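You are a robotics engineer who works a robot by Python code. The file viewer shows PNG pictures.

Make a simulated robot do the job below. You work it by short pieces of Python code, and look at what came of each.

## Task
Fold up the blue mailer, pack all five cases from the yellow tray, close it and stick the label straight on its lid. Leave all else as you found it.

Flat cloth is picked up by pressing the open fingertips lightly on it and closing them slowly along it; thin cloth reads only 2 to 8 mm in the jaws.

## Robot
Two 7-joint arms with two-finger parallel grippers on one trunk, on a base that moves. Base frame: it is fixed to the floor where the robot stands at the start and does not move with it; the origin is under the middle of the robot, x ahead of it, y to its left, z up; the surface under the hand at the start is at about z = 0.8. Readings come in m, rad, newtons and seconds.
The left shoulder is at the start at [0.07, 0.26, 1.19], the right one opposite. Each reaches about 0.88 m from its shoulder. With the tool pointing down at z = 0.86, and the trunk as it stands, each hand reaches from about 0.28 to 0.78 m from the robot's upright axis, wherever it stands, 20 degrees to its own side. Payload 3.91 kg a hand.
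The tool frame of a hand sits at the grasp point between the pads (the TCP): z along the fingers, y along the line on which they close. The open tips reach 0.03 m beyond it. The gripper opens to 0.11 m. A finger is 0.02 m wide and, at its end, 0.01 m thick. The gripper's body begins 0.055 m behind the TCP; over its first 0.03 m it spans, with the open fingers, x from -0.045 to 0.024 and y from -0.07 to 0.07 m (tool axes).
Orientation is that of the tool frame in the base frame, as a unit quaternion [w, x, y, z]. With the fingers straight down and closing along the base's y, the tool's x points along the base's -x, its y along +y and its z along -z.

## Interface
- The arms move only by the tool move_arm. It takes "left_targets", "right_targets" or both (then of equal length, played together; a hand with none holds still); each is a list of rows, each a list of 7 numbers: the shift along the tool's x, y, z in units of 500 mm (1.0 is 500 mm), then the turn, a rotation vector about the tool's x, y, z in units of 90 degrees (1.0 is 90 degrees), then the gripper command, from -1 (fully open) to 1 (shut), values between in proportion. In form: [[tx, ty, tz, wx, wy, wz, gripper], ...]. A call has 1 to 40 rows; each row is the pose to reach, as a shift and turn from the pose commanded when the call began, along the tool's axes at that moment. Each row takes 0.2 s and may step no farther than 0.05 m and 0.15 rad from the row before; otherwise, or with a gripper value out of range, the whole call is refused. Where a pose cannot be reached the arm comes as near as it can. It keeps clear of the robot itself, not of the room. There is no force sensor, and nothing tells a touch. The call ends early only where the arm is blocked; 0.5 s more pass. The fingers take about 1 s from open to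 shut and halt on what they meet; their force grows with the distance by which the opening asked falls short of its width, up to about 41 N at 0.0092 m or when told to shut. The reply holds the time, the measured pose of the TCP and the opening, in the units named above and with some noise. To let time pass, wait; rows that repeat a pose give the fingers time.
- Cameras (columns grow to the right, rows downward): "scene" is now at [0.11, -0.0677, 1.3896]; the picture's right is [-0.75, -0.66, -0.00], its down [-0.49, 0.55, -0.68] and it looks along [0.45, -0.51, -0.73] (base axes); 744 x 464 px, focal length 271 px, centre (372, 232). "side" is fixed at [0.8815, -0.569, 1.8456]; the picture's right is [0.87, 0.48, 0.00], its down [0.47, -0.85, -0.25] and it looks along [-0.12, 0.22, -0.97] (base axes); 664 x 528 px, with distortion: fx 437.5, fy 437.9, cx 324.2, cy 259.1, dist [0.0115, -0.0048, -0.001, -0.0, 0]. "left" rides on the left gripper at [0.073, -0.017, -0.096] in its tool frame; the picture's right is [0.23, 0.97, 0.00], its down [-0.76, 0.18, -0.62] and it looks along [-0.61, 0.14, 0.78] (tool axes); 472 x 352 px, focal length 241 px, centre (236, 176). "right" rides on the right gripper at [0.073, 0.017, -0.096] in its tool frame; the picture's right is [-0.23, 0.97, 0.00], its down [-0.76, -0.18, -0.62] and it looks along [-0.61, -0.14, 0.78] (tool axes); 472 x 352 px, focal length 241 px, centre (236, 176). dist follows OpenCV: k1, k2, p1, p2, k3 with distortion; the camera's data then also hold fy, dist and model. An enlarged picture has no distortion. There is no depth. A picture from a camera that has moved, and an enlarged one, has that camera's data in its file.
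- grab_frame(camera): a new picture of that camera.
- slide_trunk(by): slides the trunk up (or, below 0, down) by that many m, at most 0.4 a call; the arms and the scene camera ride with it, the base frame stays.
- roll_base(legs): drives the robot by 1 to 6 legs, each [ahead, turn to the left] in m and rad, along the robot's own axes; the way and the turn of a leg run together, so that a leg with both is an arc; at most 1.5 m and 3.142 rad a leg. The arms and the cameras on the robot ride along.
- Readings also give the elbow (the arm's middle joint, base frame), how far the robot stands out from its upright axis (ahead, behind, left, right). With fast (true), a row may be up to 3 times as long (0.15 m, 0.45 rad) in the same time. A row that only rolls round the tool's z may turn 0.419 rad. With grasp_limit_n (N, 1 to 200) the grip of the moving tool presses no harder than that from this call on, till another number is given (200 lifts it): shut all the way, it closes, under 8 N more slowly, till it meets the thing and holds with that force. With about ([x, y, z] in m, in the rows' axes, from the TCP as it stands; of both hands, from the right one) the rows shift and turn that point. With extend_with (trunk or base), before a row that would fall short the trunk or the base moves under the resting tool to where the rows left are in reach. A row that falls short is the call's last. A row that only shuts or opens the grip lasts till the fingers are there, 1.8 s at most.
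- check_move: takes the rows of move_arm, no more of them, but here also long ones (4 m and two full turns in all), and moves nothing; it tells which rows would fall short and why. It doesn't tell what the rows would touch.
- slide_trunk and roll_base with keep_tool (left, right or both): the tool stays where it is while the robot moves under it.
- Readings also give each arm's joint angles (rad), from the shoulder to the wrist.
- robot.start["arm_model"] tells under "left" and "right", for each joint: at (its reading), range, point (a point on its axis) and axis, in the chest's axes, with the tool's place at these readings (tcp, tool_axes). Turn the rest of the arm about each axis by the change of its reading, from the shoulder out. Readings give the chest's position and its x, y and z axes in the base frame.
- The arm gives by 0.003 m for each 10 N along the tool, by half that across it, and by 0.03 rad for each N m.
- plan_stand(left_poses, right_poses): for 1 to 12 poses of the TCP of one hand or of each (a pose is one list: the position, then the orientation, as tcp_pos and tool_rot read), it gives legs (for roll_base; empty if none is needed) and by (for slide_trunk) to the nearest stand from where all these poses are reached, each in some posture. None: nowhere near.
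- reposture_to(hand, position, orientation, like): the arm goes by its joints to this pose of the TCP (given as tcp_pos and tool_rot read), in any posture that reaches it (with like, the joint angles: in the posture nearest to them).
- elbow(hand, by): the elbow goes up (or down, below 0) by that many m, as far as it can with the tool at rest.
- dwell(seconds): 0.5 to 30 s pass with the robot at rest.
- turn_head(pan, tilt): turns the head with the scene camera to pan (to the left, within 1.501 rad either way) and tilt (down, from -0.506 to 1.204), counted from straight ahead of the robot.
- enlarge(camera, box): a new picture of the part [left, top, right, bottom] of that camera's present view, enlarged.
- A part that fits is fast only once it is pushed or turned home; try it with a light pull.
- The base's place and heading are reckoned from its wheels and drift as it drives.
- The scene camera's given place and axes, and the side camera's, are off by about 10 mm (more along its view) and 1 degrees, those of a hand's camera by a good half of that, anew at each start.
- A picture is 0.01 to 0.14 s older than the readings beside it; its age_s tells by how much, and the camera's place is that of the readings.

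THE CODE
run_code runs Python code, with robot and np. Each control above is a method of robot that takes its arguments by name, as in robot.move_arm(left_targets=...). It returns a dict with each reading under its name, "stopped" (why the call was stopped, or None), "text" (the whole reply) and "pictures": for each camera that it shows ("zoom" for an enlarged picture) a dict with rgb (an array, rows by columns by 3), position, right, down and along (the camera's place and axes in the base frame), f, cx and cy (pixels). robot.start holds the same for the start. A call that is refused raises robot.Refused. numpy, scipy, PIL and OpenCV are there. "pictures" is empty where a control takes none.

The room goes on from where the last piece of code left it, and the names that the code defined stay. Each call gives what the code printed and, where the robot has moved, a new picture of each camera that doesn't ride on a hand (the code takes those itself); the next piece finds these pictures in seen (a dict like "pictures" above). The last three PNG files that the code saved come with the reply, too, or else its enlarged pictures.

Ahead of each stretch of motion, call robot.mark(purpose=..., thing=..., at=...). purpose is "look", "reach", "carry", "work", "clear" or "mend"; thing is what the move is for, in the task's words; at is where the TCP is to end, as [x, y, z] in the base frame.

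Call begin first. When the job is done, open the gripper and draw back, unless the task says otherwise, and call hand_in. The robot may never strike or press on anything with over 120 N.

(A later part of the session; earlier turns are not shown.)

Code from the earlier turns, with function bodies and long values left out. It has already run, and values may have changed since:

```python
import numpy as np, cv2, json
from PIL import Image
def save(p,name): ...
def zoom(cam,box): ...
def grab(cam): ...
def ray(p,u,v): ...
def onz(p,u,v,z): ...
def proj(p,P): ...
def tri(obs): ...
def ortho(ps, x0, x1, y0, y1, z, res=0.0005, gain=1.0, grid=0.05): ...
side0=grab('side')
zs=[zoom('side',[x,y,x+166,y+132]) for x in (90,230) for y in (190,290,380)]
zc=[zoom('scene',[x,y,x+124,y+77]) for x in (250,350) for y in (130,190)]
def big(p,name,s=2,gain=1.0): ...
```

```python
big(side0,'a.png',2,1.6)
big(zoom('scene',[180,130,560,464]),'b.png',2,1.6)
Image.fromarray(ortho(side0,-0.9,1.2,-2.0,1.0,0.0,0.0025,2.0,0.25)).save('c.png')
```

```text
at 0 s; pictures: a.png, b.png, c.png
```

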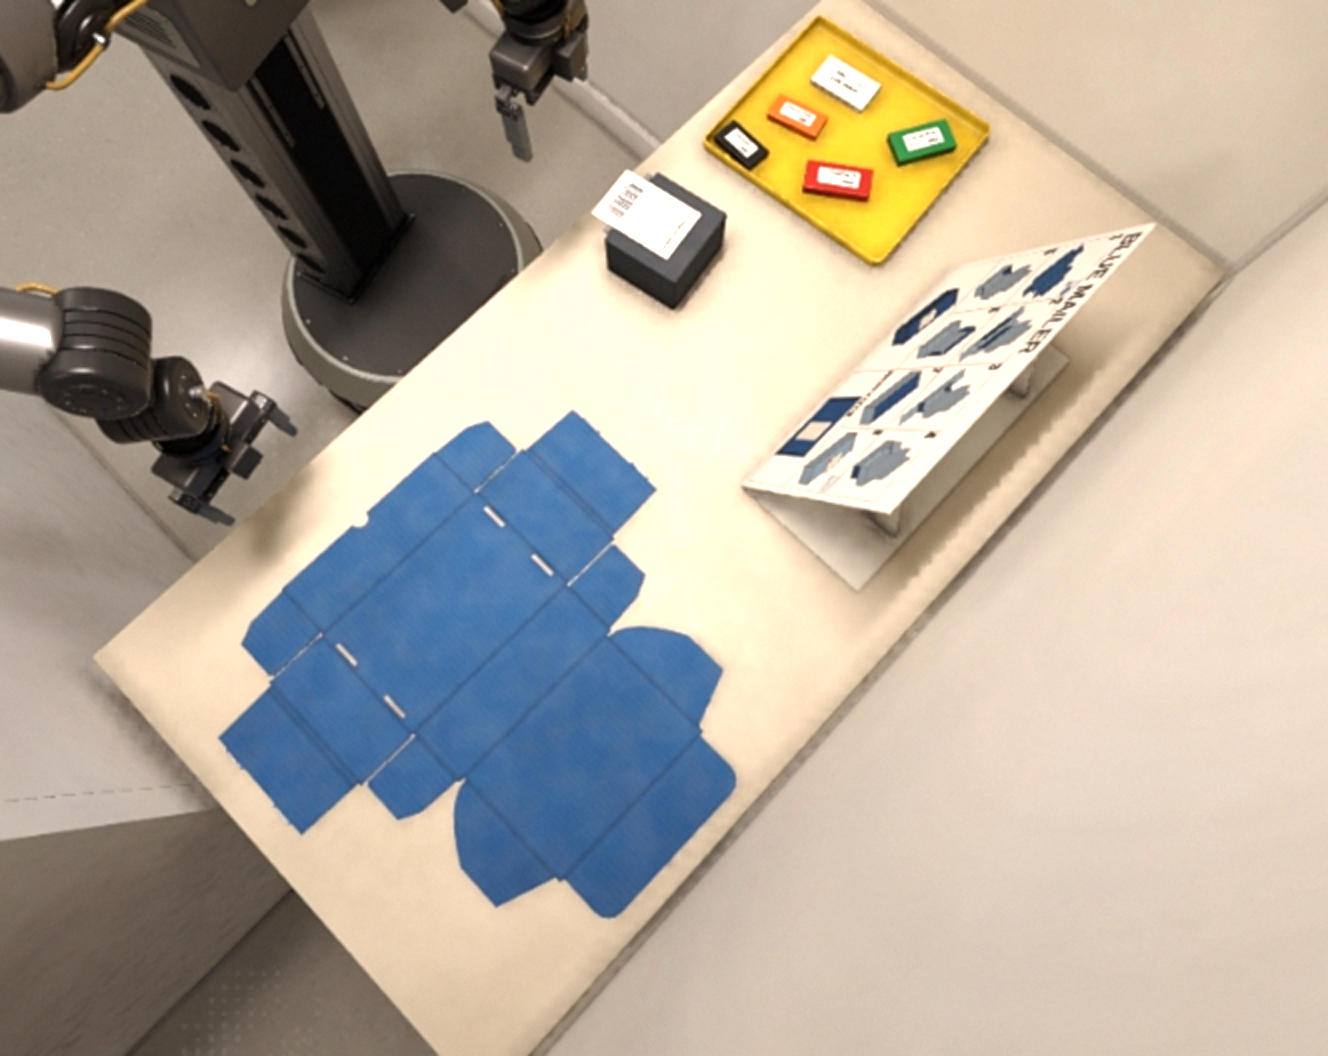

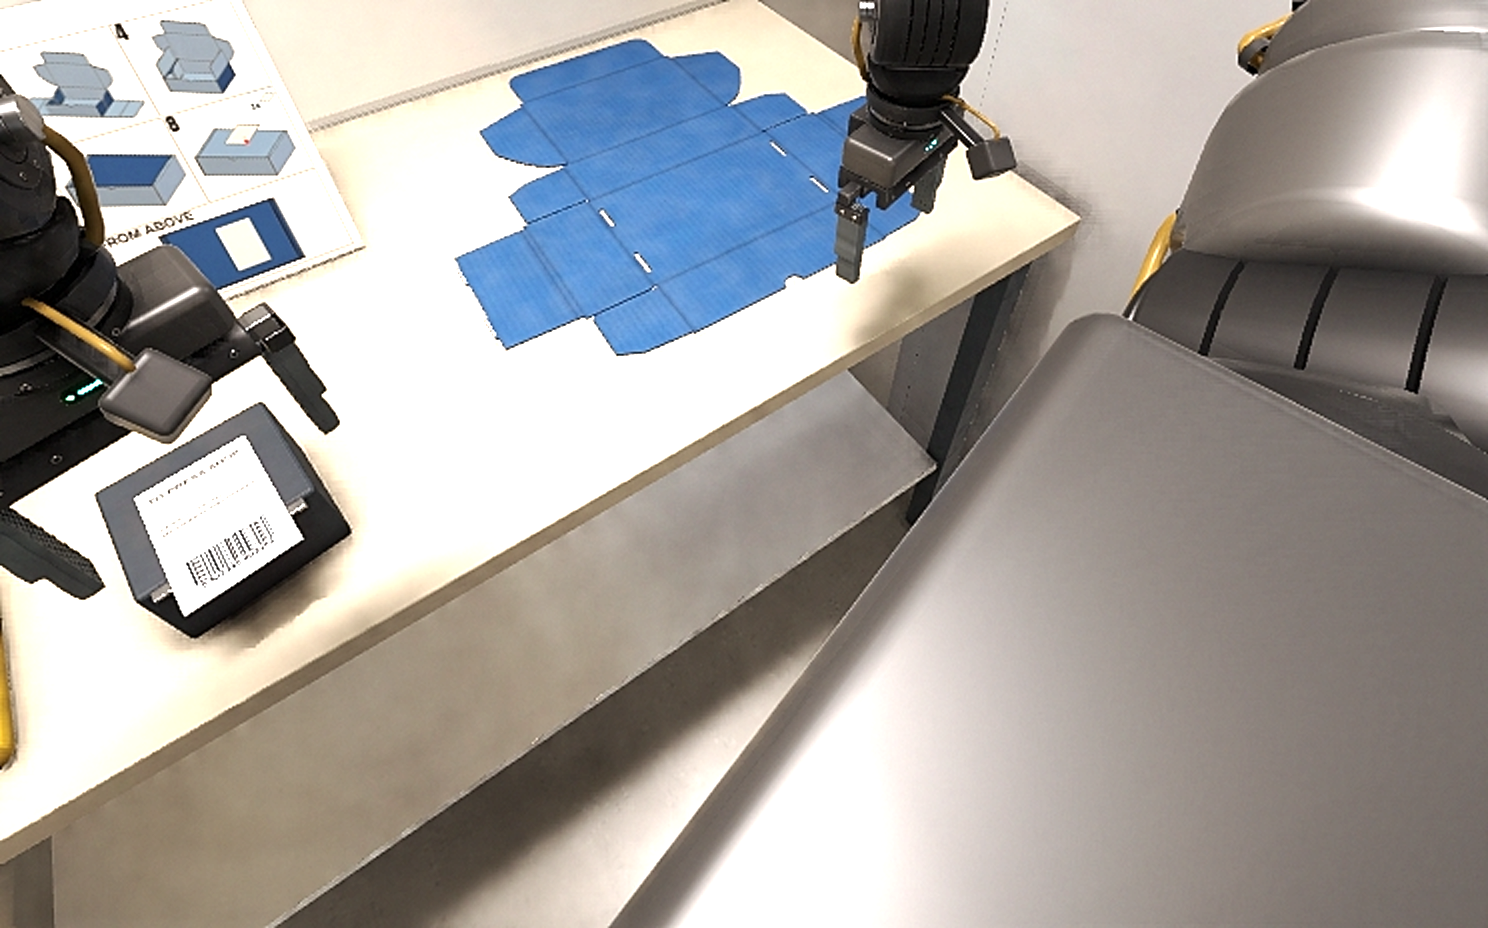

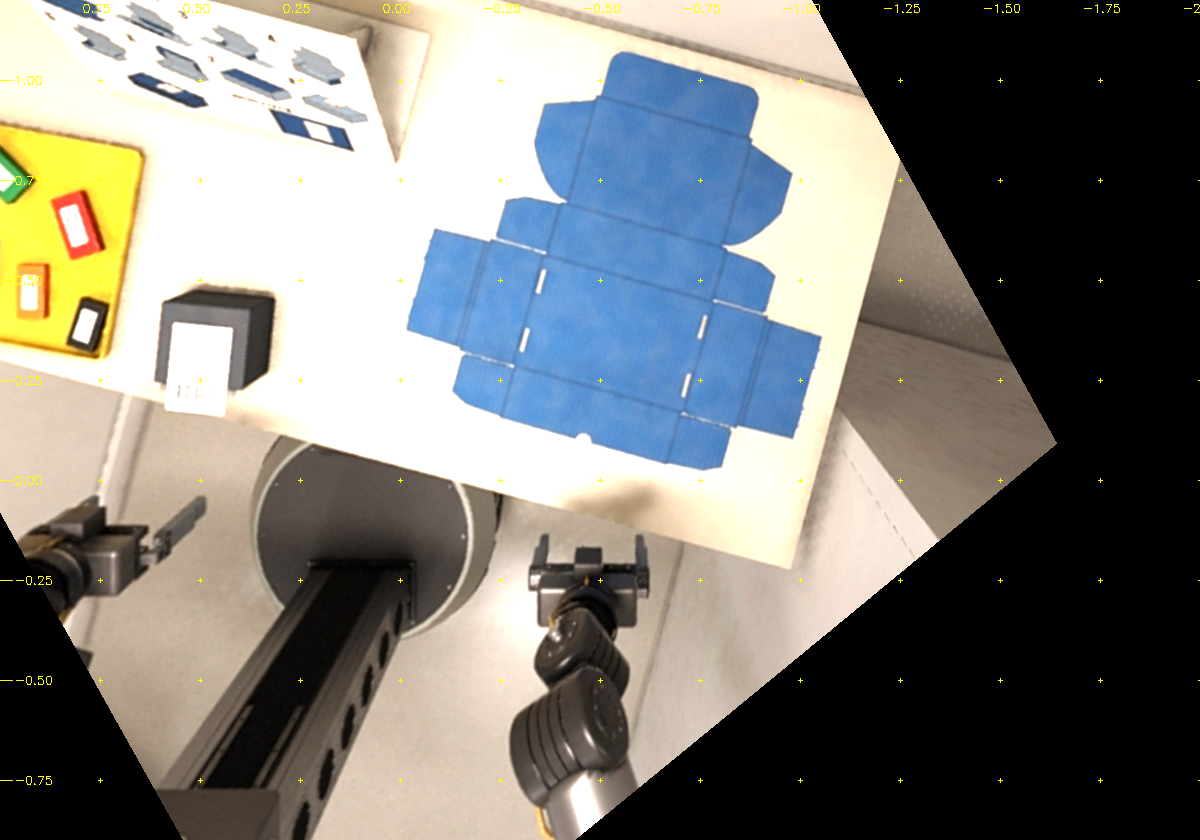

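```python
from scipy.spatial.transform import Rotation as Ro, Slerp
from scipy.optimize import least_squares
np.set_printoptions(precision=4,suppress=True,linewidth=160)
AM=robot.start['arm_model']
def rv(v): return cv2.Rodrigues(np.array(v,float))[0]
def lg(R): return Ro.from_matrix(R).as_rotvec()
def Rx(d): return rv([np.radians(d),0,0])
def Ry(d): return rv([0,np.radians(d),0])
def Rz(d): return rv([0,0,np.radians(d)])
def q2R(q): return Ro.from_quat([q[1],q[2],q[3],q[0]]).as_matrix()
def R2q(R): q=Ro.from_matrix(R).as_quat(); return [float(q[3]),float(q[0]),float(q[1]),float(q[2])]
def orth(R): U,_,V=np.linalg.svd(R); return U@V
MM={h:dict(at=np.array(AM[h]['at']),rg=np.array(AM[h]['range']),pt=np.array(AM[h]['point']),ax=np.array([np.array(a)/np.linalg.norm(a) for a in AM[h]['axis']]),tcp=np.array(AM[h]['tcp']),R=orth(np.array(AM[h]['tool_axes']).T)) for h in('left','right')}
def fk(h,q):
    m=MM[h]; R=np.eye(3); t=np.zeros(3); pts=[];axs=[]
    for i in range(7):
        pts.append(R@m['pt'][i]+t); axs.append(R@m['ax'][i])
        Ri=rv(m['ax'][i]*(q[i]-m['at'][i])); t=t+R@(m['pt'][i]-Ri@m['pt'][i]); R=R@Ri
    return R@m['tcp']+t,R@m['R'],np.array(pts),np.array(axs)
for h in MM:
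    print(h); p,R,pts,axs=fk(h,np.zeros(7)); print(p,R,pts,axs,sep='\n')
TA=np.radians(-14.5); tn=np.array([np.cos(TA),np.sin(TA)]); tm=np.array([-np.sin(TA),np.cos(TA)])
def al(P): P=np.array(P); return np.array([P[...,:2]@tn,P[...,:2]@tm]).T
zz=zoom('scene',[180,130,560,464])
print('table corner',al(onz(zz,1080/2,217/2,0.8)))
print('leg foot',al(onz(zz,912/2,527/2,0.0)))
for z in (0.15,0.2,0.25,0.3): print('shelf',z,al(onz(zz,935/2,465/2,z)),al(onz(zz,300/2,912/2,z)))
for u,v in [(100,435),(188,555),(445,0),(660,165)]: print('floor line',al(onz(side0,u/2,v/2,0)))
for u,v in [(93,657),(215,805),(525,1056),(1225,270),(860,0)]: print('table',al(onz(side0,u/2,v/2,0.8)))
```

```text
left
[ 0.07    0.2601 -0.8781]
[[-1.      0.      0.0003]
 [ 0.      1.     -0.0004]
 [-0.0003 -0.0004 -1.    ]]
[[ 0.0698  0.1881  0.    ]
 [ 0.0698  0.2605 -0.    ]
 [ 0.0698  0.2604 -0.1136]
 [ 0.1008  0.2604 -0.3785]
 [ 0.07    0.2603 -0.6106]
 [ 0.07    0.2602 -0.6881]
 [ 0.07    0.2602 -0.7431]]
[[ 0.     -1.      0.0003]
 [ 1.     -0.      0.0002]
 [-0.0002  0.0003  1.    ]
 [ 0.     -1.      0.0003]
 [ 1.      0.0001  0.0004]
 [ 0.0001 -1.      0.0003]
 [-0.0003  0.0004  1.    ]]
right
[ 0.0698 -0.26   -0.8778]
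[[-1.     -0.0001  0.0002]
 [-0.0001  1.     -0.0003]
 [-0.0002 -0.0003 -1.    ]]
[[ 0.0698 -0.1875  0.0001]
 [ 0.0698 -0.2598  0.0002]
 [ 0.0698 -0.2598 -0.1133]
 [ 0.1008 -0.2598 -0.3782]
 [ 0.0698 -0.2599 -0.6102]
 [ 0.0698 -0.2599 -0.6878]
 [ 0.0698 -0.26   -0.7428]]
[[ 0.     -1.      0.0003]
 [-1.     -0.     -0.0002]
 [ 0.0002 -0.0002 -1.    ]
 [ 0.0001 -1.      0.0003]
 [-1.     -0.0002 -0.0001]
 [ 0.0001 -1.      0.0002]
 [ 0.0002 -0.0003 -1.    ]]
table corner [ 0.4522 -0.7232]
leg foot [ 0.4866 -0.6613]
shelf 0.15 [ 0.5133 -0.7104] [0.4967 0.397 ]
shelf 0.2 [ 0.4976 -0.6833] [0.4817 0.3795]
shelf 0.25 [ 0.4819 -0.6562] [0.4666 0.362 ]
shelf 0.3 [ 0.4661 -0.629 ] [0.4515 0.3444]
floor line [-0.3488 -0.6854]
floor line [ 0.0057 -0.7244]
floor line [-0.6516  0.6497]
floor line [0.0786 0.677 ]
table [ 0.4504 -0.7085]
table [ 0.6843 -0.7162]
table [ 1.1207 -0.652 ]
table [1.1301 0.6377]
table [0.4986 0.6389]
at 0 s; pictures: 032_zoom.png
```

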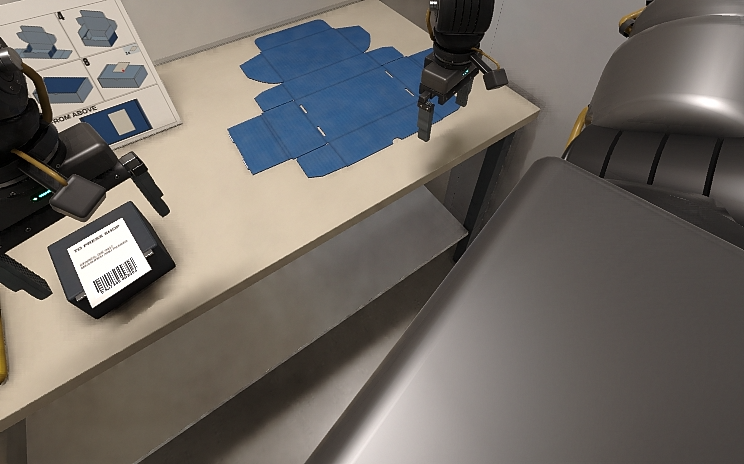

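```python
def planeview(ps,O,ex,ey,x0,x1,y0,y1,res,gain=1.0,grid=0.02,lab=True):
    # picture: up=+ex, left=+ey
    if isinstance(ps,dict): ps=[ps]
    xs=x1-np.arange(int((x1-x0)/res))*res; ys=y1-np.arange(int((y1-y0)/res))*res
    Y,X=np.meshgrid(ys,xs); P=(np.array(O)+X[...,None]*np.array(ex)+Y[...,None]*np.array(ey)).reshape(-1,3)
    acc=np.zeros(X.shape+(3,)); wt=np.zeros(X.shape+(1,))
    for p in ps:
        m=proj(p,P).reshape(X.shape+(2,)).astype(np.float32)
        im=cv2.remap(p['rgb'],m[...,0],m[...,1],cv2.INTER_CUBIC)
        fr=((P-np.array(p['position']))@np.array(p['along'])>0).reshape(X.shape)
        ok=((m[...,0]>1)&(m[...,0]<p['rgb'].shape[1]-2)&(m[...,1]>1)&(m[...,1]<p['rgb'].shape[0]-2)&fr)[...,None]
        acc+=im*ok; wt+=ok
    im=np.clip(acc/np.maximum(wt,1)*gain,0,255).astype(np.uint8).copy()
    if grid:
        for x in np.arange(np.ceil(x0/grid)*grid,x1,grid):
            r=int(round((x1-x)/res)); cv2.putText(im,'%d'%round(x*1000),(2,r+4),0,0.4,(255,0,0),1)
            for y in np.arange(np.ceil(y0/grid)*grid,y1,grid):
                c=int(round((y1-y)/res)); cv2.drawMarker(im,(c,r),(255,255,0),0,3,1)
        for y in np.arange(np.ceil(y0/grid)*grid,y1,grid):
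            c=int(round((y1-y)/res)); cv2.putText(im,'%d'%round(y*1000),(c-12,12),0,0.4,(255,0,0),1)
    return im
Z0={'side':[zoom('side',[x,y,x+111,y+88]) for x in (100,190,275) for y in (195,265,335,395)],
    'scene':[zoom('scene',[x,y,x+124,y+77]) for x in (250,340) for y in (130,190)],
    'right':[zoom('right',[x,y,x+118,y+88]) for x,y in ((30,150),(130,150),(230,150),(330,150),(120,210),(240,210))]}
S0=robot.start
ps_=np.radians(-15.6); ex=np.array([np.cos(ps_),np.sin(ps_),0]); ey=np.array([-np.sin(ps_),np.cos(ps_),0])
O=np.array([0.97-0.0005*758,-0.2-0.0005*698.5,0.8])
Image.fromarray(planeview(Z0['side'],O,ex,ey,-0.17,0.17,-0.02,0.30,0.00025,1.7)).save('a.png')
Image.fromarray(planeview(Z0['side'],O,ex,ey,0.07,0.40,-0.02,0.30,0.00025,1.7)).save('b.png')
Image.fromarray(planeview(Z0['side'],O,ex,ey,-0.17,0.40,-0.30,0.30,0.0005,1.7)).save('c.png')
```

```text
at 0 s; pictures: a.png, b.png, c.png
```

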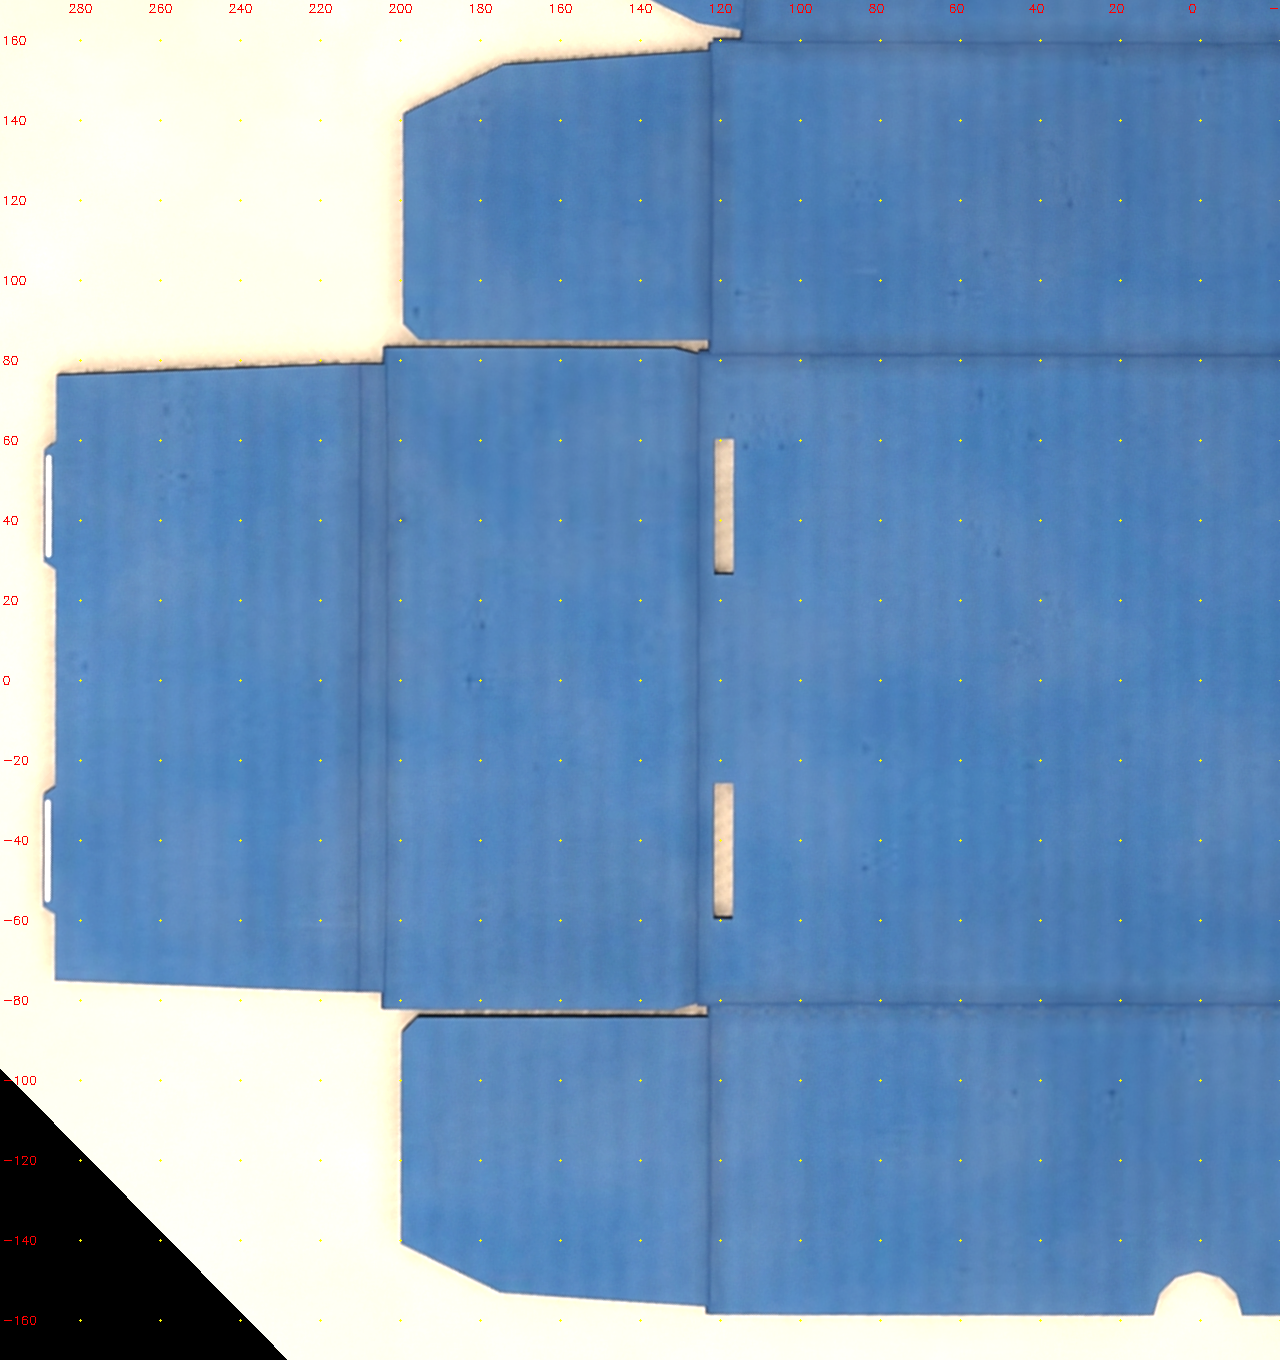

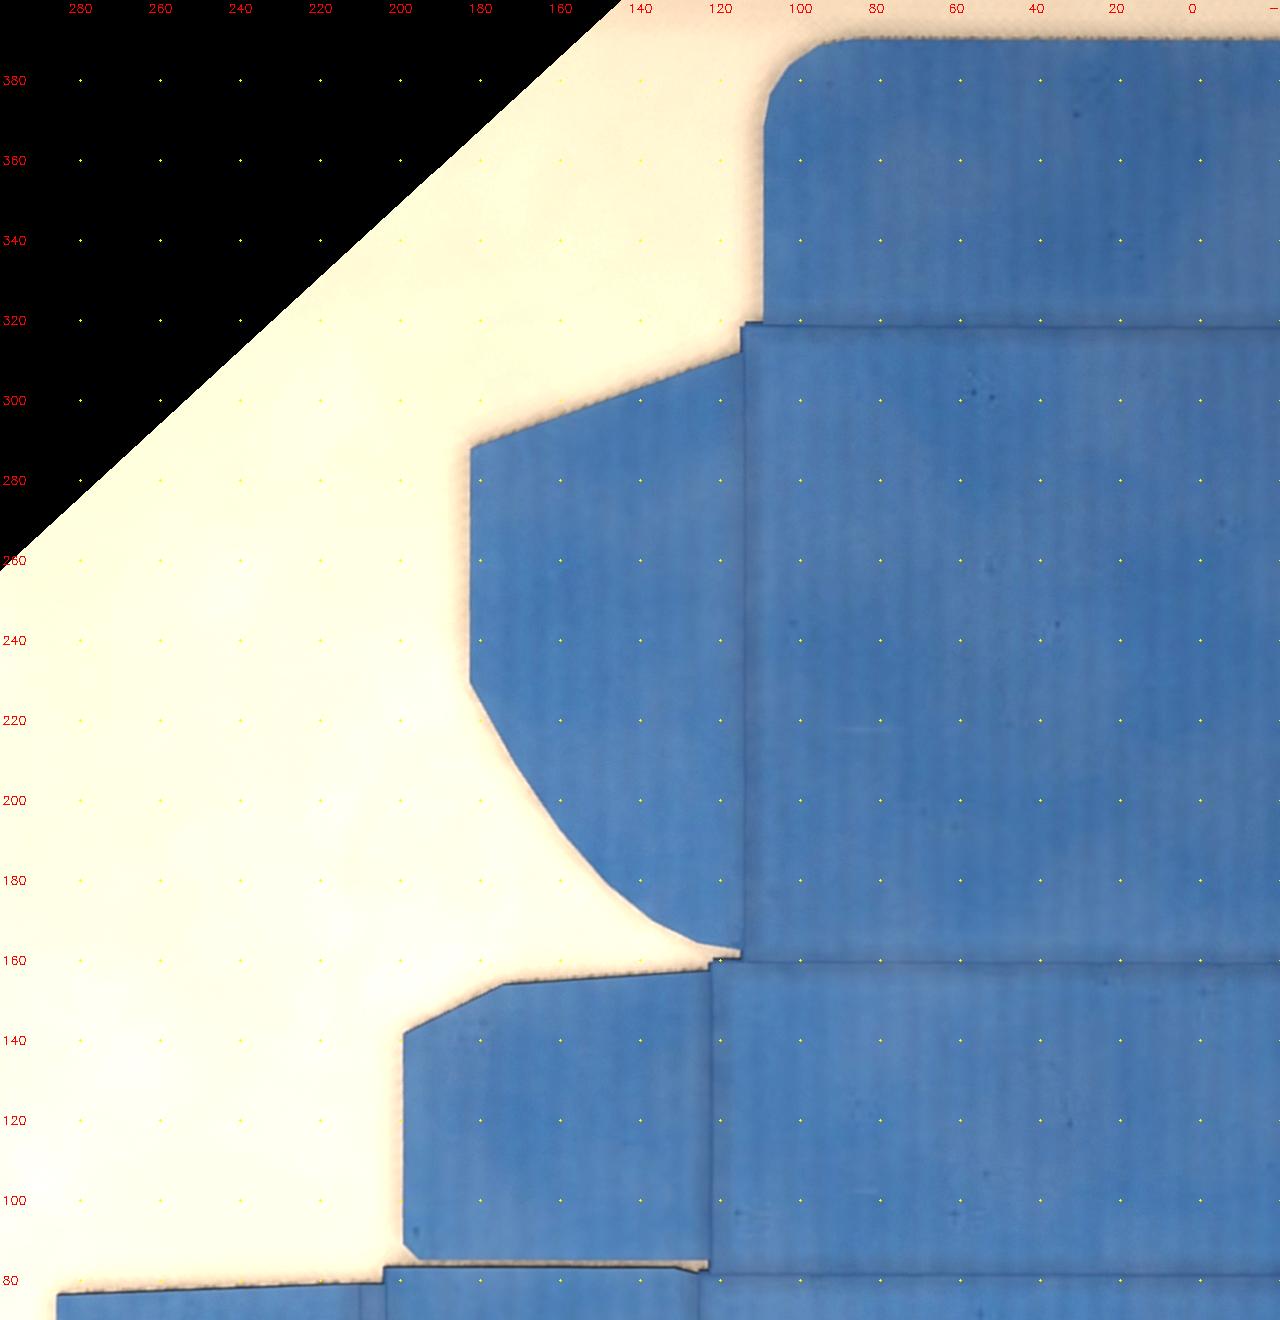

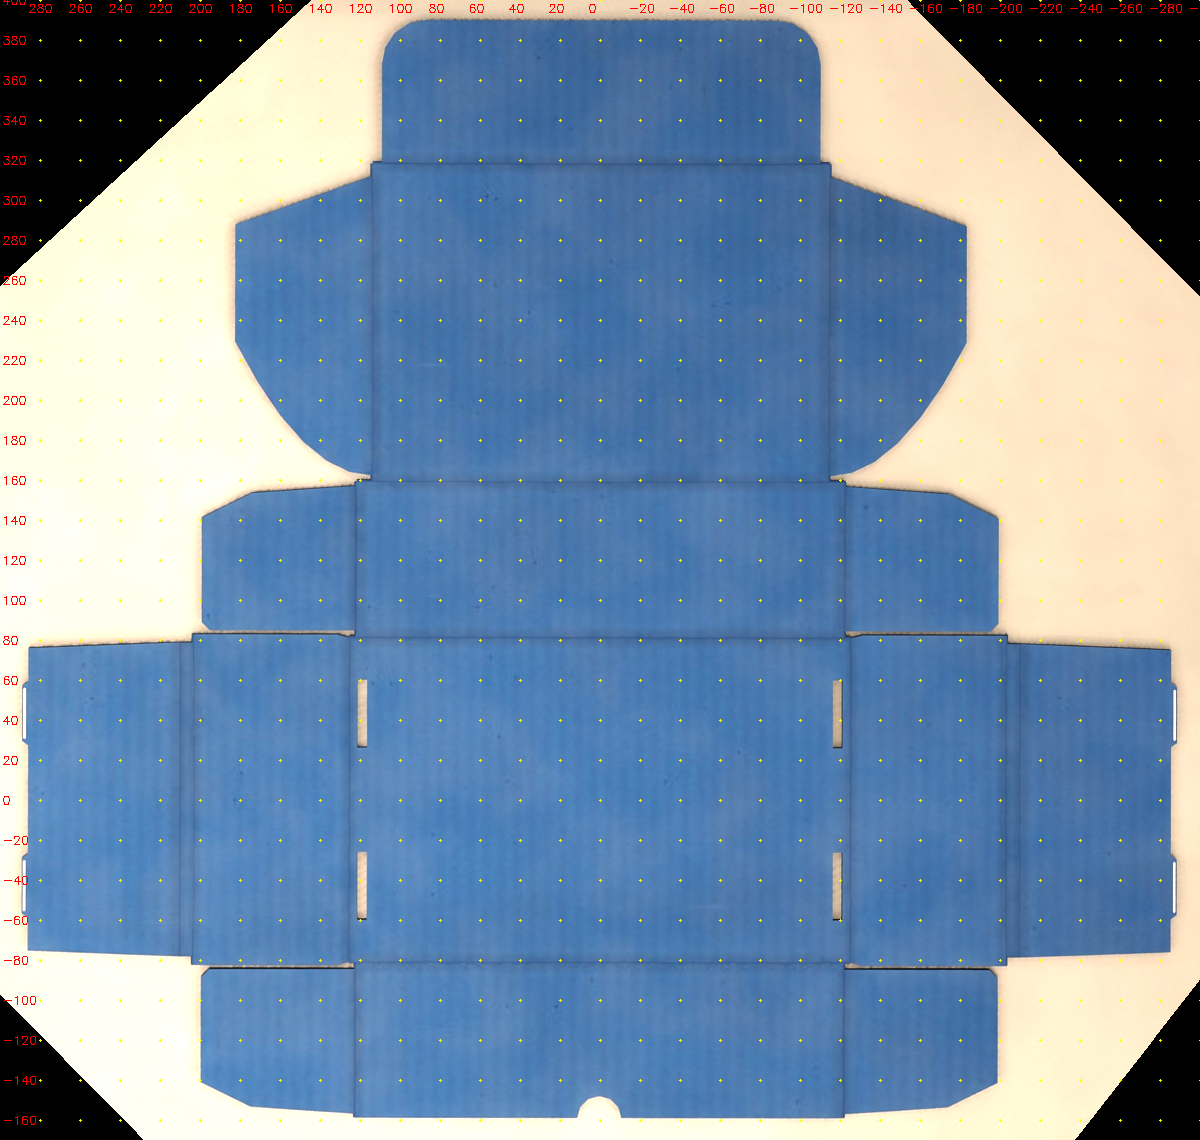

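```python
rs=[robot.grab_frame(camera='right') for i in range(6)]
print(rs[0].keys()); print(rs[0]['text'])
for r in rs: print(r.get('t'),r.get('right_tcp_pos'),r.get('right_tool_rot'),r['pictures']['right']['position'])
def ik(h,q,p,R,iters=60,qref=None):
    q=np.array(q,float); rg=MM[h]['rg']
    for it in range(iters):
        pc,Rc,pts,axs=fk(h,q); e=np.r_[p-pc,0.3*lg(R@Rc.T)]
        if np.linalg.norm(e)<2e-4: break
        J=np.vstack([np.cross(axs,pc-pts).T,0.3*axs.T]); w=np.ones(7)
        for k in range(3):
            Jw=J*w; dq=w*(Jw.T@np.linalg.solve(Jw@Jw.T+1e-4*np.eye(6),e))
            s=min(1,0.2/max(np.abs(dq).max(),1e-9)); dq*=s
            bad=((q+dq<rg[:,0]+0.04)&(dq<0))|((q+dq>rg[:,1]-0.04)&(dq>0))
            if not bad.any(): break
            w[bad]=0
        q=np.clip(q+dq,rg[:,0],rg[:,1])
    return q,np.linalg.norm(e)
ST={'r':robot.start}
CMD={'left':[np.array(S0['left_tcp_pos']),q2R([0,0,1,0]),-1.0],'right':[np.array(S0['right_tcp_pos']),q2R([0,0,1,0]),-1.0]}
def meas(h,r=None):
    r=r or ST['r']; return np.array(r[h+'_tcp_pos']),q2R(r[h+'_tool_rot'])
def g_of(w): return float(np.clip(1-2*w/0.11,-1,1))
def torows(h,poses):
    p0,R0,_=CMD[h]
    return [[float(x) for x in np.r_[R0.T@(p-p0)/0.5,lg(R0.T@R)/(np.pi/2),g]] for p,R,g in poses]
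def show(r=None):
    r=r or ST['r']
    print('t',r['t'],'stopped',r['stopped'],'chest',r['chest position'],'out',r['stands out'])
    for h in('left','right'):
        p,R=meas(h,r); print(h,'p',p,'err mm',np.round((p-CMD[h][0])*1e3,1),'rot',np.round(np.degrees(lg(R@CMD[h][1].T)),1),'w',r[h+'_gripper_width'],'q',np.round(r[h+'_joint angles'],2),'elbow(a,l,z)',np.round(al(r[h+'_elbow']),3),r[h+'_elbow'][2])
def lin(a,b,n,ease=False):
    out=[]; w=lg(a[1].T@b[1])
    for i in range(1,n+1):
        s=i/n
        if ease: s=0.5*s+0.5*(3*s*s-2*s**3)
        out.append([a[0]+(b[0]-a[0])*s,a[1]@rv(w*s),a[2]+(b[2]-a[2])*s])
    return out
def nrows(a,b,dp=0.035,dr=0.11):
    return max(1,int(np.ceil(max(np.linalg.norm(b[0]-a[0])/dp,np.linalg.norm(lg(a[1].T@b[1]))/dr)-1e-6)))
def through(start,wps,dp=0.035,dr=0.11):
    out=[];a=start
    for b in wps:
        out+=lin(a,b,nrows(a,b,dp,dr)); a=b
    return out
def padto(L,R,):
    n=max(len(L),len(R)); return L+[L[-1]]*(n-len(L)),R+[R[-1]]*(n-len(R))
def check(L=None,R=None):
    kw={}
    if L and R: L,R=padto(L,R)
    if L: kw['left_targets']=torows('left',L[:40])
    if R: kw['right_targets']=torows('right',R[:40])
    r=robot.check_move(**kw); print(r['text']); return r
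def go(L=None,R=None,quiet=False,**extra):
    if L and R: L,R=padto(L,R)
    n=len(L or R); k=int(np.ceil(n/40)); sz=int(np.ceil(n/k))
    for i in range(0,n,sz):
        kw=dict(extra)
        if L: kw['left_targets']=torows('left',L[i:i+sz])
        if R: kw['right_targets']=torows('right',R[i:i+sz])
        r=robot.move_arm(**kw); ST['r']=r
        if L: CMD['left']=[x if np.isscalar(x) else np.array(x) for x in L[i:i+sz][-1]]
        if R: CMD['right']=[x if np.isscalar(x) else np.array(x) for x in R[i:i+sz][-1]]
        if r['stopped']: print('STOPPED',r['text']); break
    if not quiet: show()
    return r
def simarm(h,poses,q=None,chest=None,Rc=None,every=4):
    r=ST['r']; q=np.array(r[h+'_joint angles']) if q is None else q
    chest=np.array(r['chest position']) if chest is None else chest
    Rc=orth(np.array(r['chest axes']).T) if Rc is None else Rc
    for i,(p,R,g) in enumerate(poses):
        q,e=ik(h,q,Rc.T@(p-chest),Rc.T@R); pts=fk(h,q)[2]@Rc.T+chest
        if i%every==0 or i==len(poses)-1 or e>1e-3: print(i,np.round(q,2),'err %.4f'%e,'elbow',np.round(al(pts[3]),2),round(pts[3][2],2))
    return q
DOWN=q2R([0,0,1,0])
tgt=[np.array([0.54,-0.27,0.99]),Rz(13)@DOWN,-1.0]
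P=lin(CMD['right'],tgt,10,True)
simarm('right',P); r=check(R=P); print(r.keys())
```

```text
dict_keys(['stopped', 'text', 'taken', 'pictures'])
taken
None None None [ 0.2816 -0.508   1.0283]
None None None [ 0.2816 -0.508   1.0283]
None None None [ 0.2816 -0.508   1.0283]
None None None [ 0.2816 -0.508   1.0283]
None None None [ 0.2816 -0.508   1.0283]
None None None [ 0.2816 -0.508   1.0283]
0 [-0.56  1.98  0.22  2.1  -1.08  0.12  2.28] err 0.0000 elbow [ 0.32 -0.54] 1.31
4 [-0.83  2.34  0.5   2.06 -0.93  0.22  2.52] err 0.0000 elbow [ 0.41 -0.43] 1.36
8 [-1.01  2.52  0.87  1.88 -1.07  0.31  2.54] err 0.0182 elbow [ 0.46 -0.36] 1.34
9 [-1.01  2.52  0.89  1.87 -1.06  0.32  2.53] err 0.0316 elbow [ 0.46 -0.36] 1.34
every row is in reach
dict_keys(['stopped', 'text', 'every row is in reach', 'pictures'])
at 0 s; pictures: scene, side
```

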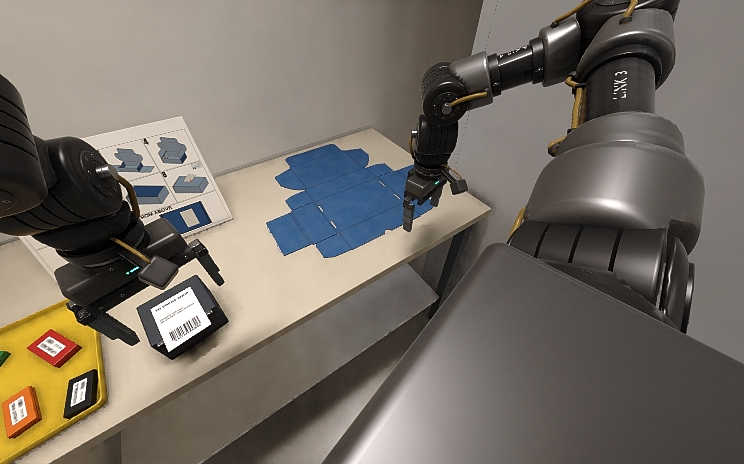

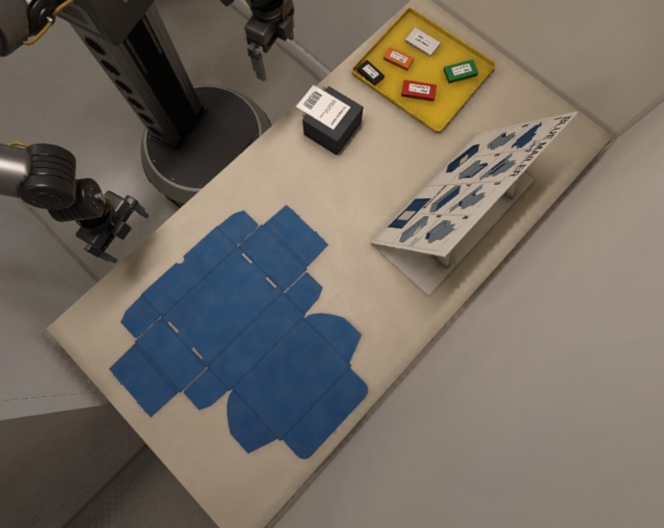

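```python
rng=np.random.default_rng(0)
def sols(h,p,R,n=120):
    out=[]; rg=MM[h]['rg']
    for i in range(n):
        q,e=ik(h,rng.uniform(rg[:,0],rg[:,1]),p,R,80)
        if e<5e-4 and not any(np.abs(q-o).max()<0.18 for o in out): out.append(q)
    return sorted(out,key=lambda q:q[0])
def psols(h,p,R,chest=np.array([0,0,1.19]),n=100):
    for q in sols(h,np.array(p)-chest,R,n):
        pts=fk(h,q)[2]+chest; m=np.minimum(q-MM[h]['rg'][:,0],MM[h]['rg'][:,1]-q).min()
        print(np.round(q,2),'elbow',np.round(pts[3],2),'margin %.2f'%m)
print('pre'); psols('right',[0.54,-0.27,0.99],Rz(13)@DOWN)
print('press'); psols('right',[0.641,-0.255,0.83],Rz(13)@DOWN)
print('hold'); psols('right',[0.54,-0.22,0.83],Rz(13)@DOWN)
print('left front'); psols('left',[0.37,-0.11,0.83],Rz(103)@DOWN)
```

```text
pre
[ 1.88  0.6  -1.86  1.72 -1.42  0.23  2.44] elbow [ 0.39 -0.45  1.28] margin 0.04
[ 2.03  0.55 -2.13  1.76 -1.2   0.32  2.5 ] elbow [ 0.38 -0.44  1.32] margin 0.27
[ 2.21  0.42 -2.5   1.8  -0.83  0.43  2.61] elbow [ 0.37 -0.4   1.38] margin 0.06
press
[ 1.42 -0.35  1.6   0.89  1.42 -0.06 -2.33] elbow [ 0.43 -0.16  1.13] margin 0.05
[ 1.42  0.33 -1.6   0.89 -1.42 -0.06  1.9 ] elbow [ 0.43 -0.35  1.13] margin 0.05
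[ 1.51  0.33 -1.85  0.97 -1.28  0.12  2.01] elbow [ 0.44 -0.35  1.16] margin 0.18
[ 1.6   0.31 -2.11  1.05 -1.11  0.28  2.14] elbow [ 0.44 -0.35  1.18] margin 0.35
[ 1.66 -0.3   2.28  1.1   0.98  0.37 -2.68] elbow [ 0.44 -0.17  1.2 ] margin 0.11
[ 1.67  0.27 -2.32  1.11 -0.94  0.39  2.28] elbow [ 0.44 -0.34  1.21] margin 0.24
[ 1.72 -0.25  2.47  1.15  0.8   0.45 -2.81] elbow [ 0.44 -0.18  1.22] margin 0.09
hold
[ 1.42  0.49 -1.64  1.56 -1.42 -0.13  2.4 ] elbow [ 0.41 -0.41  1.13] margin 0.04
[ 1.52  0.48 -1.82  1.58 -1.29 -0.05  2.45] elbow [ 0.42 -0.41  1.16] margin 0.17
[ 1.69  0.42 -2.16  1.63 -1.03  0.08  2.55] elbow [ 0.43 -0.39  1.21] margin 0.41
[ 1.79  0.34 -2.37  1.66 -0.84  0.14  2.63] elbow [ 0.43 -0.37  1.25] margin 0.20
left front
[ 1.52 -0.33 -1.86  1.56 -1.3  -0.05 -1.02] elbow [0.42 0.11 1.16] margin 0.07
at 0 s; pictures: none, as the robot has not moved
```

```python
tp=np.array([0.55,-0.24,0.98]); tR=Rz(21)@DOWN; chest=np.array(S0['chest position'])
psols('right',tp,tR)
qt,e=ik('right',[2.0,0.5,-2.15,1.7,-1.1,0.3,2.4],tp-chest,tR); print(qt,e)
q0=np.array(S0['right_joint angles'])
for s in np.linspace(0,1,11):
    p,R,pts,_=fk('right',q0+(qt-q0)*s); print('%.1f'%s,'tcp',al(p+chest),round((p+chest)[2],3),'z',R[:,2],'elbow',al(pts[3]+chest),round(pts[3][2]+chest[2],2),'wrist',al(pts[5]+chest))
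```

```text
[ 1.9   0.51 -1.94  1.68 -1.33  0.26  2.35] elbow [ 0.4  -0.42  1.29] margin 0.13
[ 2.05  0.44 -2.23  1.72 -1.08  0.36  2.43] elbow [ 0.39 -0.4   1.33] margin 0.34
[ 2.18  0.33 -2.52  1.76 -0.77  0.44  2.53] elbow [ 0.38 -0.37  1.38] margin 0.05
[ 2.0108  0.4654 -2.1585  1.7109 -1.142   0.3356  2.4061] 1.3043800767413943e-06
0.0 tcp [ 0.4734 -0.418 ] 0.933 z [-0.0005  0.0002 -1.    ] elbow [ 0.3063 -0.5538] 1.3 wrist [ 0.4735 -0.4181]
0.1 tcp [ 0.4575 -0.4296] 0.911 z [ 0.0292  0.1193 -0.9924] elbow [ 0.2702 -0.5808] 1.26 wrist [ 0.4578 -0.453 ]
0.2 tcp [ 0.4493 -0.4095] 0.879 z [ 0.0553  0.2625 -0.9633] elbow [ 0.2551 -0.5923] 1.2 wrist [ 0.4516 -0.4604]
0.3 tcp [ 0.4517 -0.3627] 0.85 z [ 0.0631  0.4051 -0.9121] elbow [ 0.2635 -0.5873] 1.15 wrist [ 0.4593 -0.4403]
0.4 tcp [ 0.4618 -0.2986] 0.834 z [ 0.0396  0.5223 -0.8519] elbow [ 0.2937 -0.5667] 1.11 wrist [ 0.4794 -0.3966]
0.5 tcp [ 0.4749 -0.2289] 0.832 z [-0.0165  0.5924 -0.8054] elbow [ 0.3396 -0.533 ] 1.08 wrist [ 0.5061 -0.3371]
0.6 tcp [ 0.4877 -0.165 ] 0.843 z [-0.0894  0.6004 -0.7947] elbow [ 0.3922 -0.4894] 1.09 wrist [ 0.5327 -0.2713]
0.7 tcp [ 0.5014 -0.1161] 0.862 z [-0.15    0.5391 -0.8288] elbow [ 0.4415 -0.4401] 1.12 wrist [ 0.5547 -0.2081]
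0.8 tcp [ 0.521  -0.0874] 0.888 z [-0.1659  0.4104 -0.8967] elbow [ 0.4776 -0.389 ] 1.17 wrist [ 0.5711 -0.155 ]
0.9 tcp [ 0.5513 -0.0806] 0.925 z [-0.1157  0.2249 -0.9675] elbow [ 0.4928 -0.3396] 1.24 wrist [ 0.5833 -0.1165]
1.0 tcp [ 0.5926 -0.0946] 0.98 z [ 0.  0. -1.] elbow [ 0.4821 -0.2943] 1.32 wrist [ 0.5926 -0.0947]
at 0 s; pictures: none, as the robot has not moved
```

```python
robot.mark(purpose='reach',thing='blue mailer',at=list(map(float,tp)))
r=robot.reposture_to(hand='right',position=list(map(float,tp)),orientation=R2q(tR),like=list(map(float,qt))); ST['r']=r
CMD['right']=[tp.copy(),tR.copy(),-1.0]
show(); print(r['text'])
```

```text
t 5.2 stopped None chest [-0.0004, 0.0007, 1.191] out [0.6, 0.284, 0.325, 0.492]
left p [ 0.4561 -0.025   1.0413] err mm [ 0.   0.  -0.1] rot [0.  0.  0.1] w 0.1102 q [ 2.32 -0.17 -2.22  1.76 -0.68  0.6  -2.76] elbow(a,l,z) [0.296 0.256] 1.4278
right p [ 0.5507 -0.2406  0.9799] err mm [ 0.7 -0.6 -0.1] rot [ 0.2 -0.1 -0.1] w 0.1102 q [ 1.97  0.48 -2.08  1.7  -1.21  0.31  2.39] elbow(a,l,z) [ 0.487 -0.3  ] 1.3149
t: 5.2
left_tcp_pos: [0.4561, -0.025, 1.0413]
left_tool_rot: [0.0, -0.001, 1.0, 0.0]
left_gripper_width: 0.1102
left_joint angles: [2.321, -0.166, -2.215, 1.761, -0.677, 0.595, -2.758]
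left_elbow: [0.351, 0.1733, 1.4278]
right_tcp_pos: [0.5507, -0.2406, 0.9799]
right_tool_rot: [0.001, -0.181, 0.983, 0.002]
right_gripper_width: 0.1102
right_joint angles: [1.974, 0.485, -2.084, 1.702, -1.206, 0.311, 2.391]
right_elbow: [0.3965, -0.4128, 1.3149]
trunk travel left (down, up): [-0.7, 0.24]
robot x, y, heading: [0.0009, 0.0021, -0.001]
stands out: [0.6, 0.284, 0.325, 0.492]
chest position: [-0.0004, 0.0007, 1.191]
chest axes: [[1.0, 0.0, -0.0001], [0.0, 1.0, 0.0004], [0.0001, -0.0004, 1.0]]
head pan, tilt: [-0.845, 0.82]
at 5 s; pictures: scene, side
```

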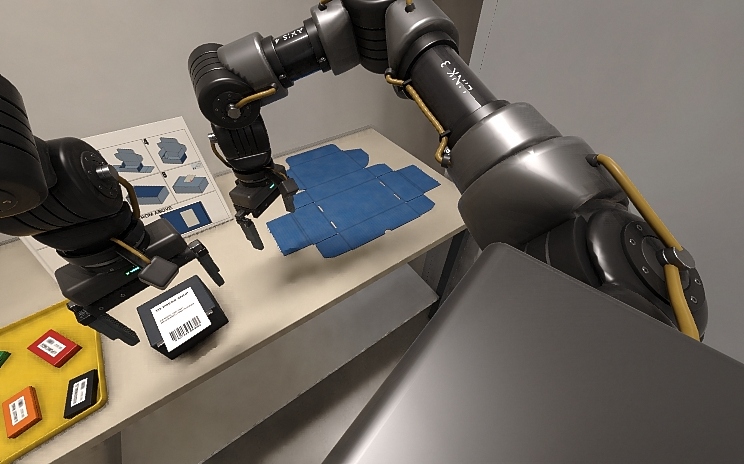

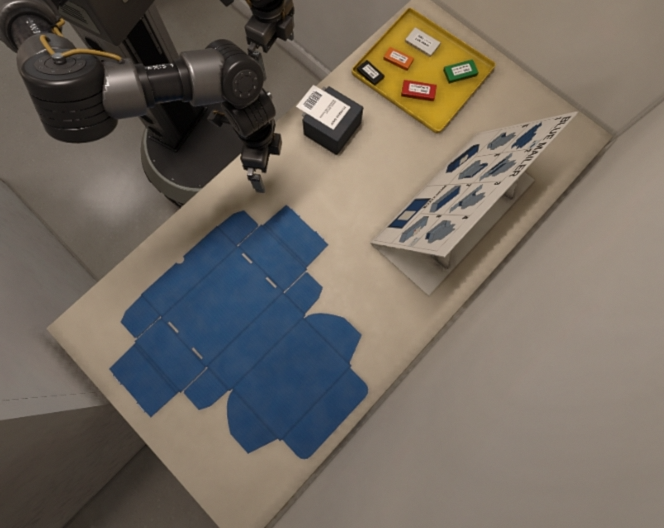

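```python
SN=[]
def tiles(cam,box=None,w=None):
    W,H={'side':(664,528),'scene':(744,464),'left':(472,352),'right':(472,352)}[cam]
    box=box or [0,0,W,H]; w=w or {'side':132,'scene':150,'left':160,'right':160}[cam]; hh=int(round(w*H/W))
    box=[max(0,box[0]),max(0,box[1]),min(W,box[2]),min(H,box[3])]
    nx=int(np.ceil((box[2]-box[0])/(w-6))); ny=int(np.ceil((box[3]-box[1])/(hh-6)))
    xs=np.linspace(box[0],box[2]-w,nx) if nx>1 else [min(W-w,max(0,(box[0]+box[2]-w)/2))]
    ys=np.linspace(box[1],box[3]-hh,ny) if ny>1 else [min(H-hh,max(0,(box[1]+box[3]-hh)/2))]
    return [zoom(cam,[int(x),int(y),int(x)+w,int(y)+hh]) for x in xs for y in ys]
SN.append(dict(r=ST['r'],side=tiles('side',[90,120,390,470]),scene=tiles('scene',[220,130,460,270]),right=tiles('right')))
save(grab('right'),'a.png')
robot.mark(purpose='reach',thing='blue mailer',at=[0.465,-0.61,0.98])
r=robot.roll_base(legs=[[0,-0.602],[0.178,0]]); ST['r']=r
print(r['text'])
```

```text
t: 9.0
left_tcp_pos: [0.5057, -0.3857, 1.0415]
left_tool_rot: [0.0, 0.301, 0.954, 0.0]
left_gripper_width: 0.1102
left_joint angles: [2.32, -0.166, -2.215, 1.761, -0.677, 0.595, -2.758]
left_elbow: [0.5379, -0.1636, 1.4282]
right_tcp_pos: [0.4584, -0.6152, 0.9805]
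right_tool_rot: [0.001, 0.124, 0.992, 0.001]
right_gripper_width: 0.1102
right_joint angles: [1.972, 0.483, -2.082, 1.702, -1.21, 0.311, 2.389]
right_elbow: [0.2342, -0.671, 1.3136]
trunk travel left (down, up): [-0.701, 0.239]
robot x, y, heading: [0.1465, -0.1014, -0.612]
stands out: [0.599, 0.284, 0.326, 0.491]
chest position: [0.147, -0.1023, 1.1894]
chest axes: [[0.8183, -0.5748, 0.0011], [0.5748, 0.8183, 0.0], [-0.0009, 0.0007, 1.0]]
head pan, tilt: [-0.845, 0.82]
at 9 s; pictures: scene, side, a.png
```

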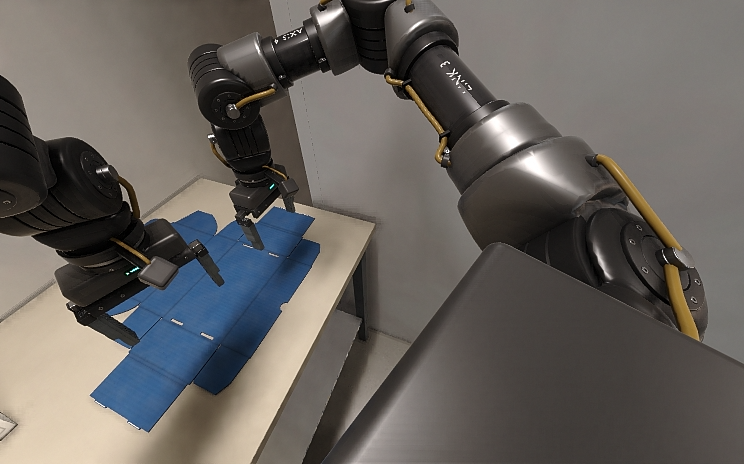

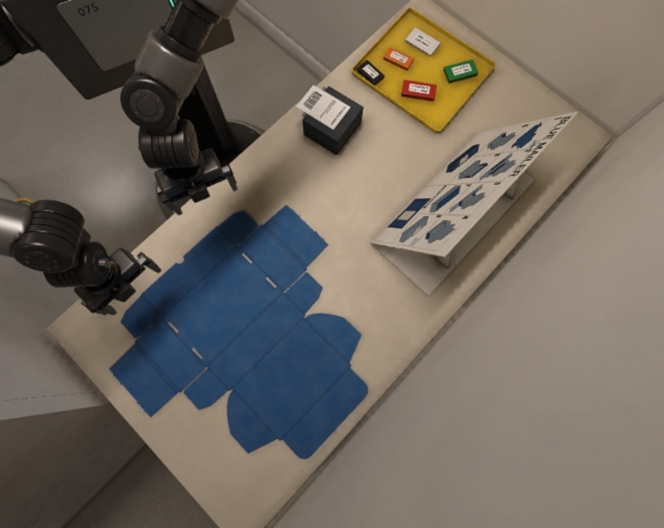

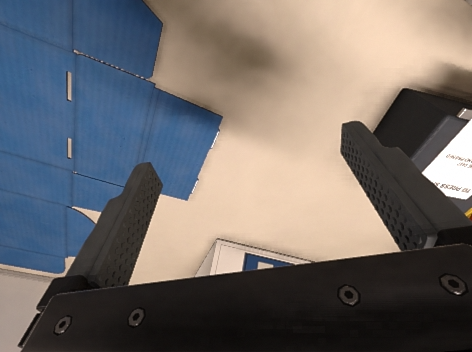

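```python
def resync(h):
    p,R=meas(h); CMD[h][0]=p; CMD[h][1]=R
for h in CMD: resync(h)
SN.append(dict(r=ST['r'],side=tiles('side',[70,150,390,470]),scene=tiles('scene',[70,180,340,440]),right=tiles('right',[0,0,472,280]),left=tiles('left',[0,0,472,240])))
robot.mark(purpose='look',thing='blue mailer',at=list(map(float,CMD['right'][0])))
r=robot.turn_head(pan=0.0,tilt=0.85); ST['r']=r; show()
SN.append(dict(r=ST['r'],scene=tiles('scene',[200,100,580,380])))
big(grab('left'),'a.png',2); big(grab('right'),'b.png',2)
```

```text
t 10.6 stopped None chest [0.1474, -0.1016, 1.1909] out [0.6, 0.284, 0.325, 0.491]
left p [ 0.5063 -0.3854  1.0415] err mm [0.6 0.3 0. ] rot [0. 0. 0.] w 0.1102 q [ 2.32 -0.17 -2.22  1.76 -0.68  0.6  -2.76] elbow(a,l,z) [ 0.562 -0.024] 1.4282
right p [ 0.4586 -0.6161  0.9801] err mm [ 0.2 -0.9 -0.4] rot [0.  0.1 0. ] w 0.1102 q [ 1.97  0.48 -2.08  1.7  -1.21  0.31  2.39] elbow(a,l,z) [ 0.395 -0.591] 1.3136
at 11 s; pictures: scene, side, a.png, b.png
```

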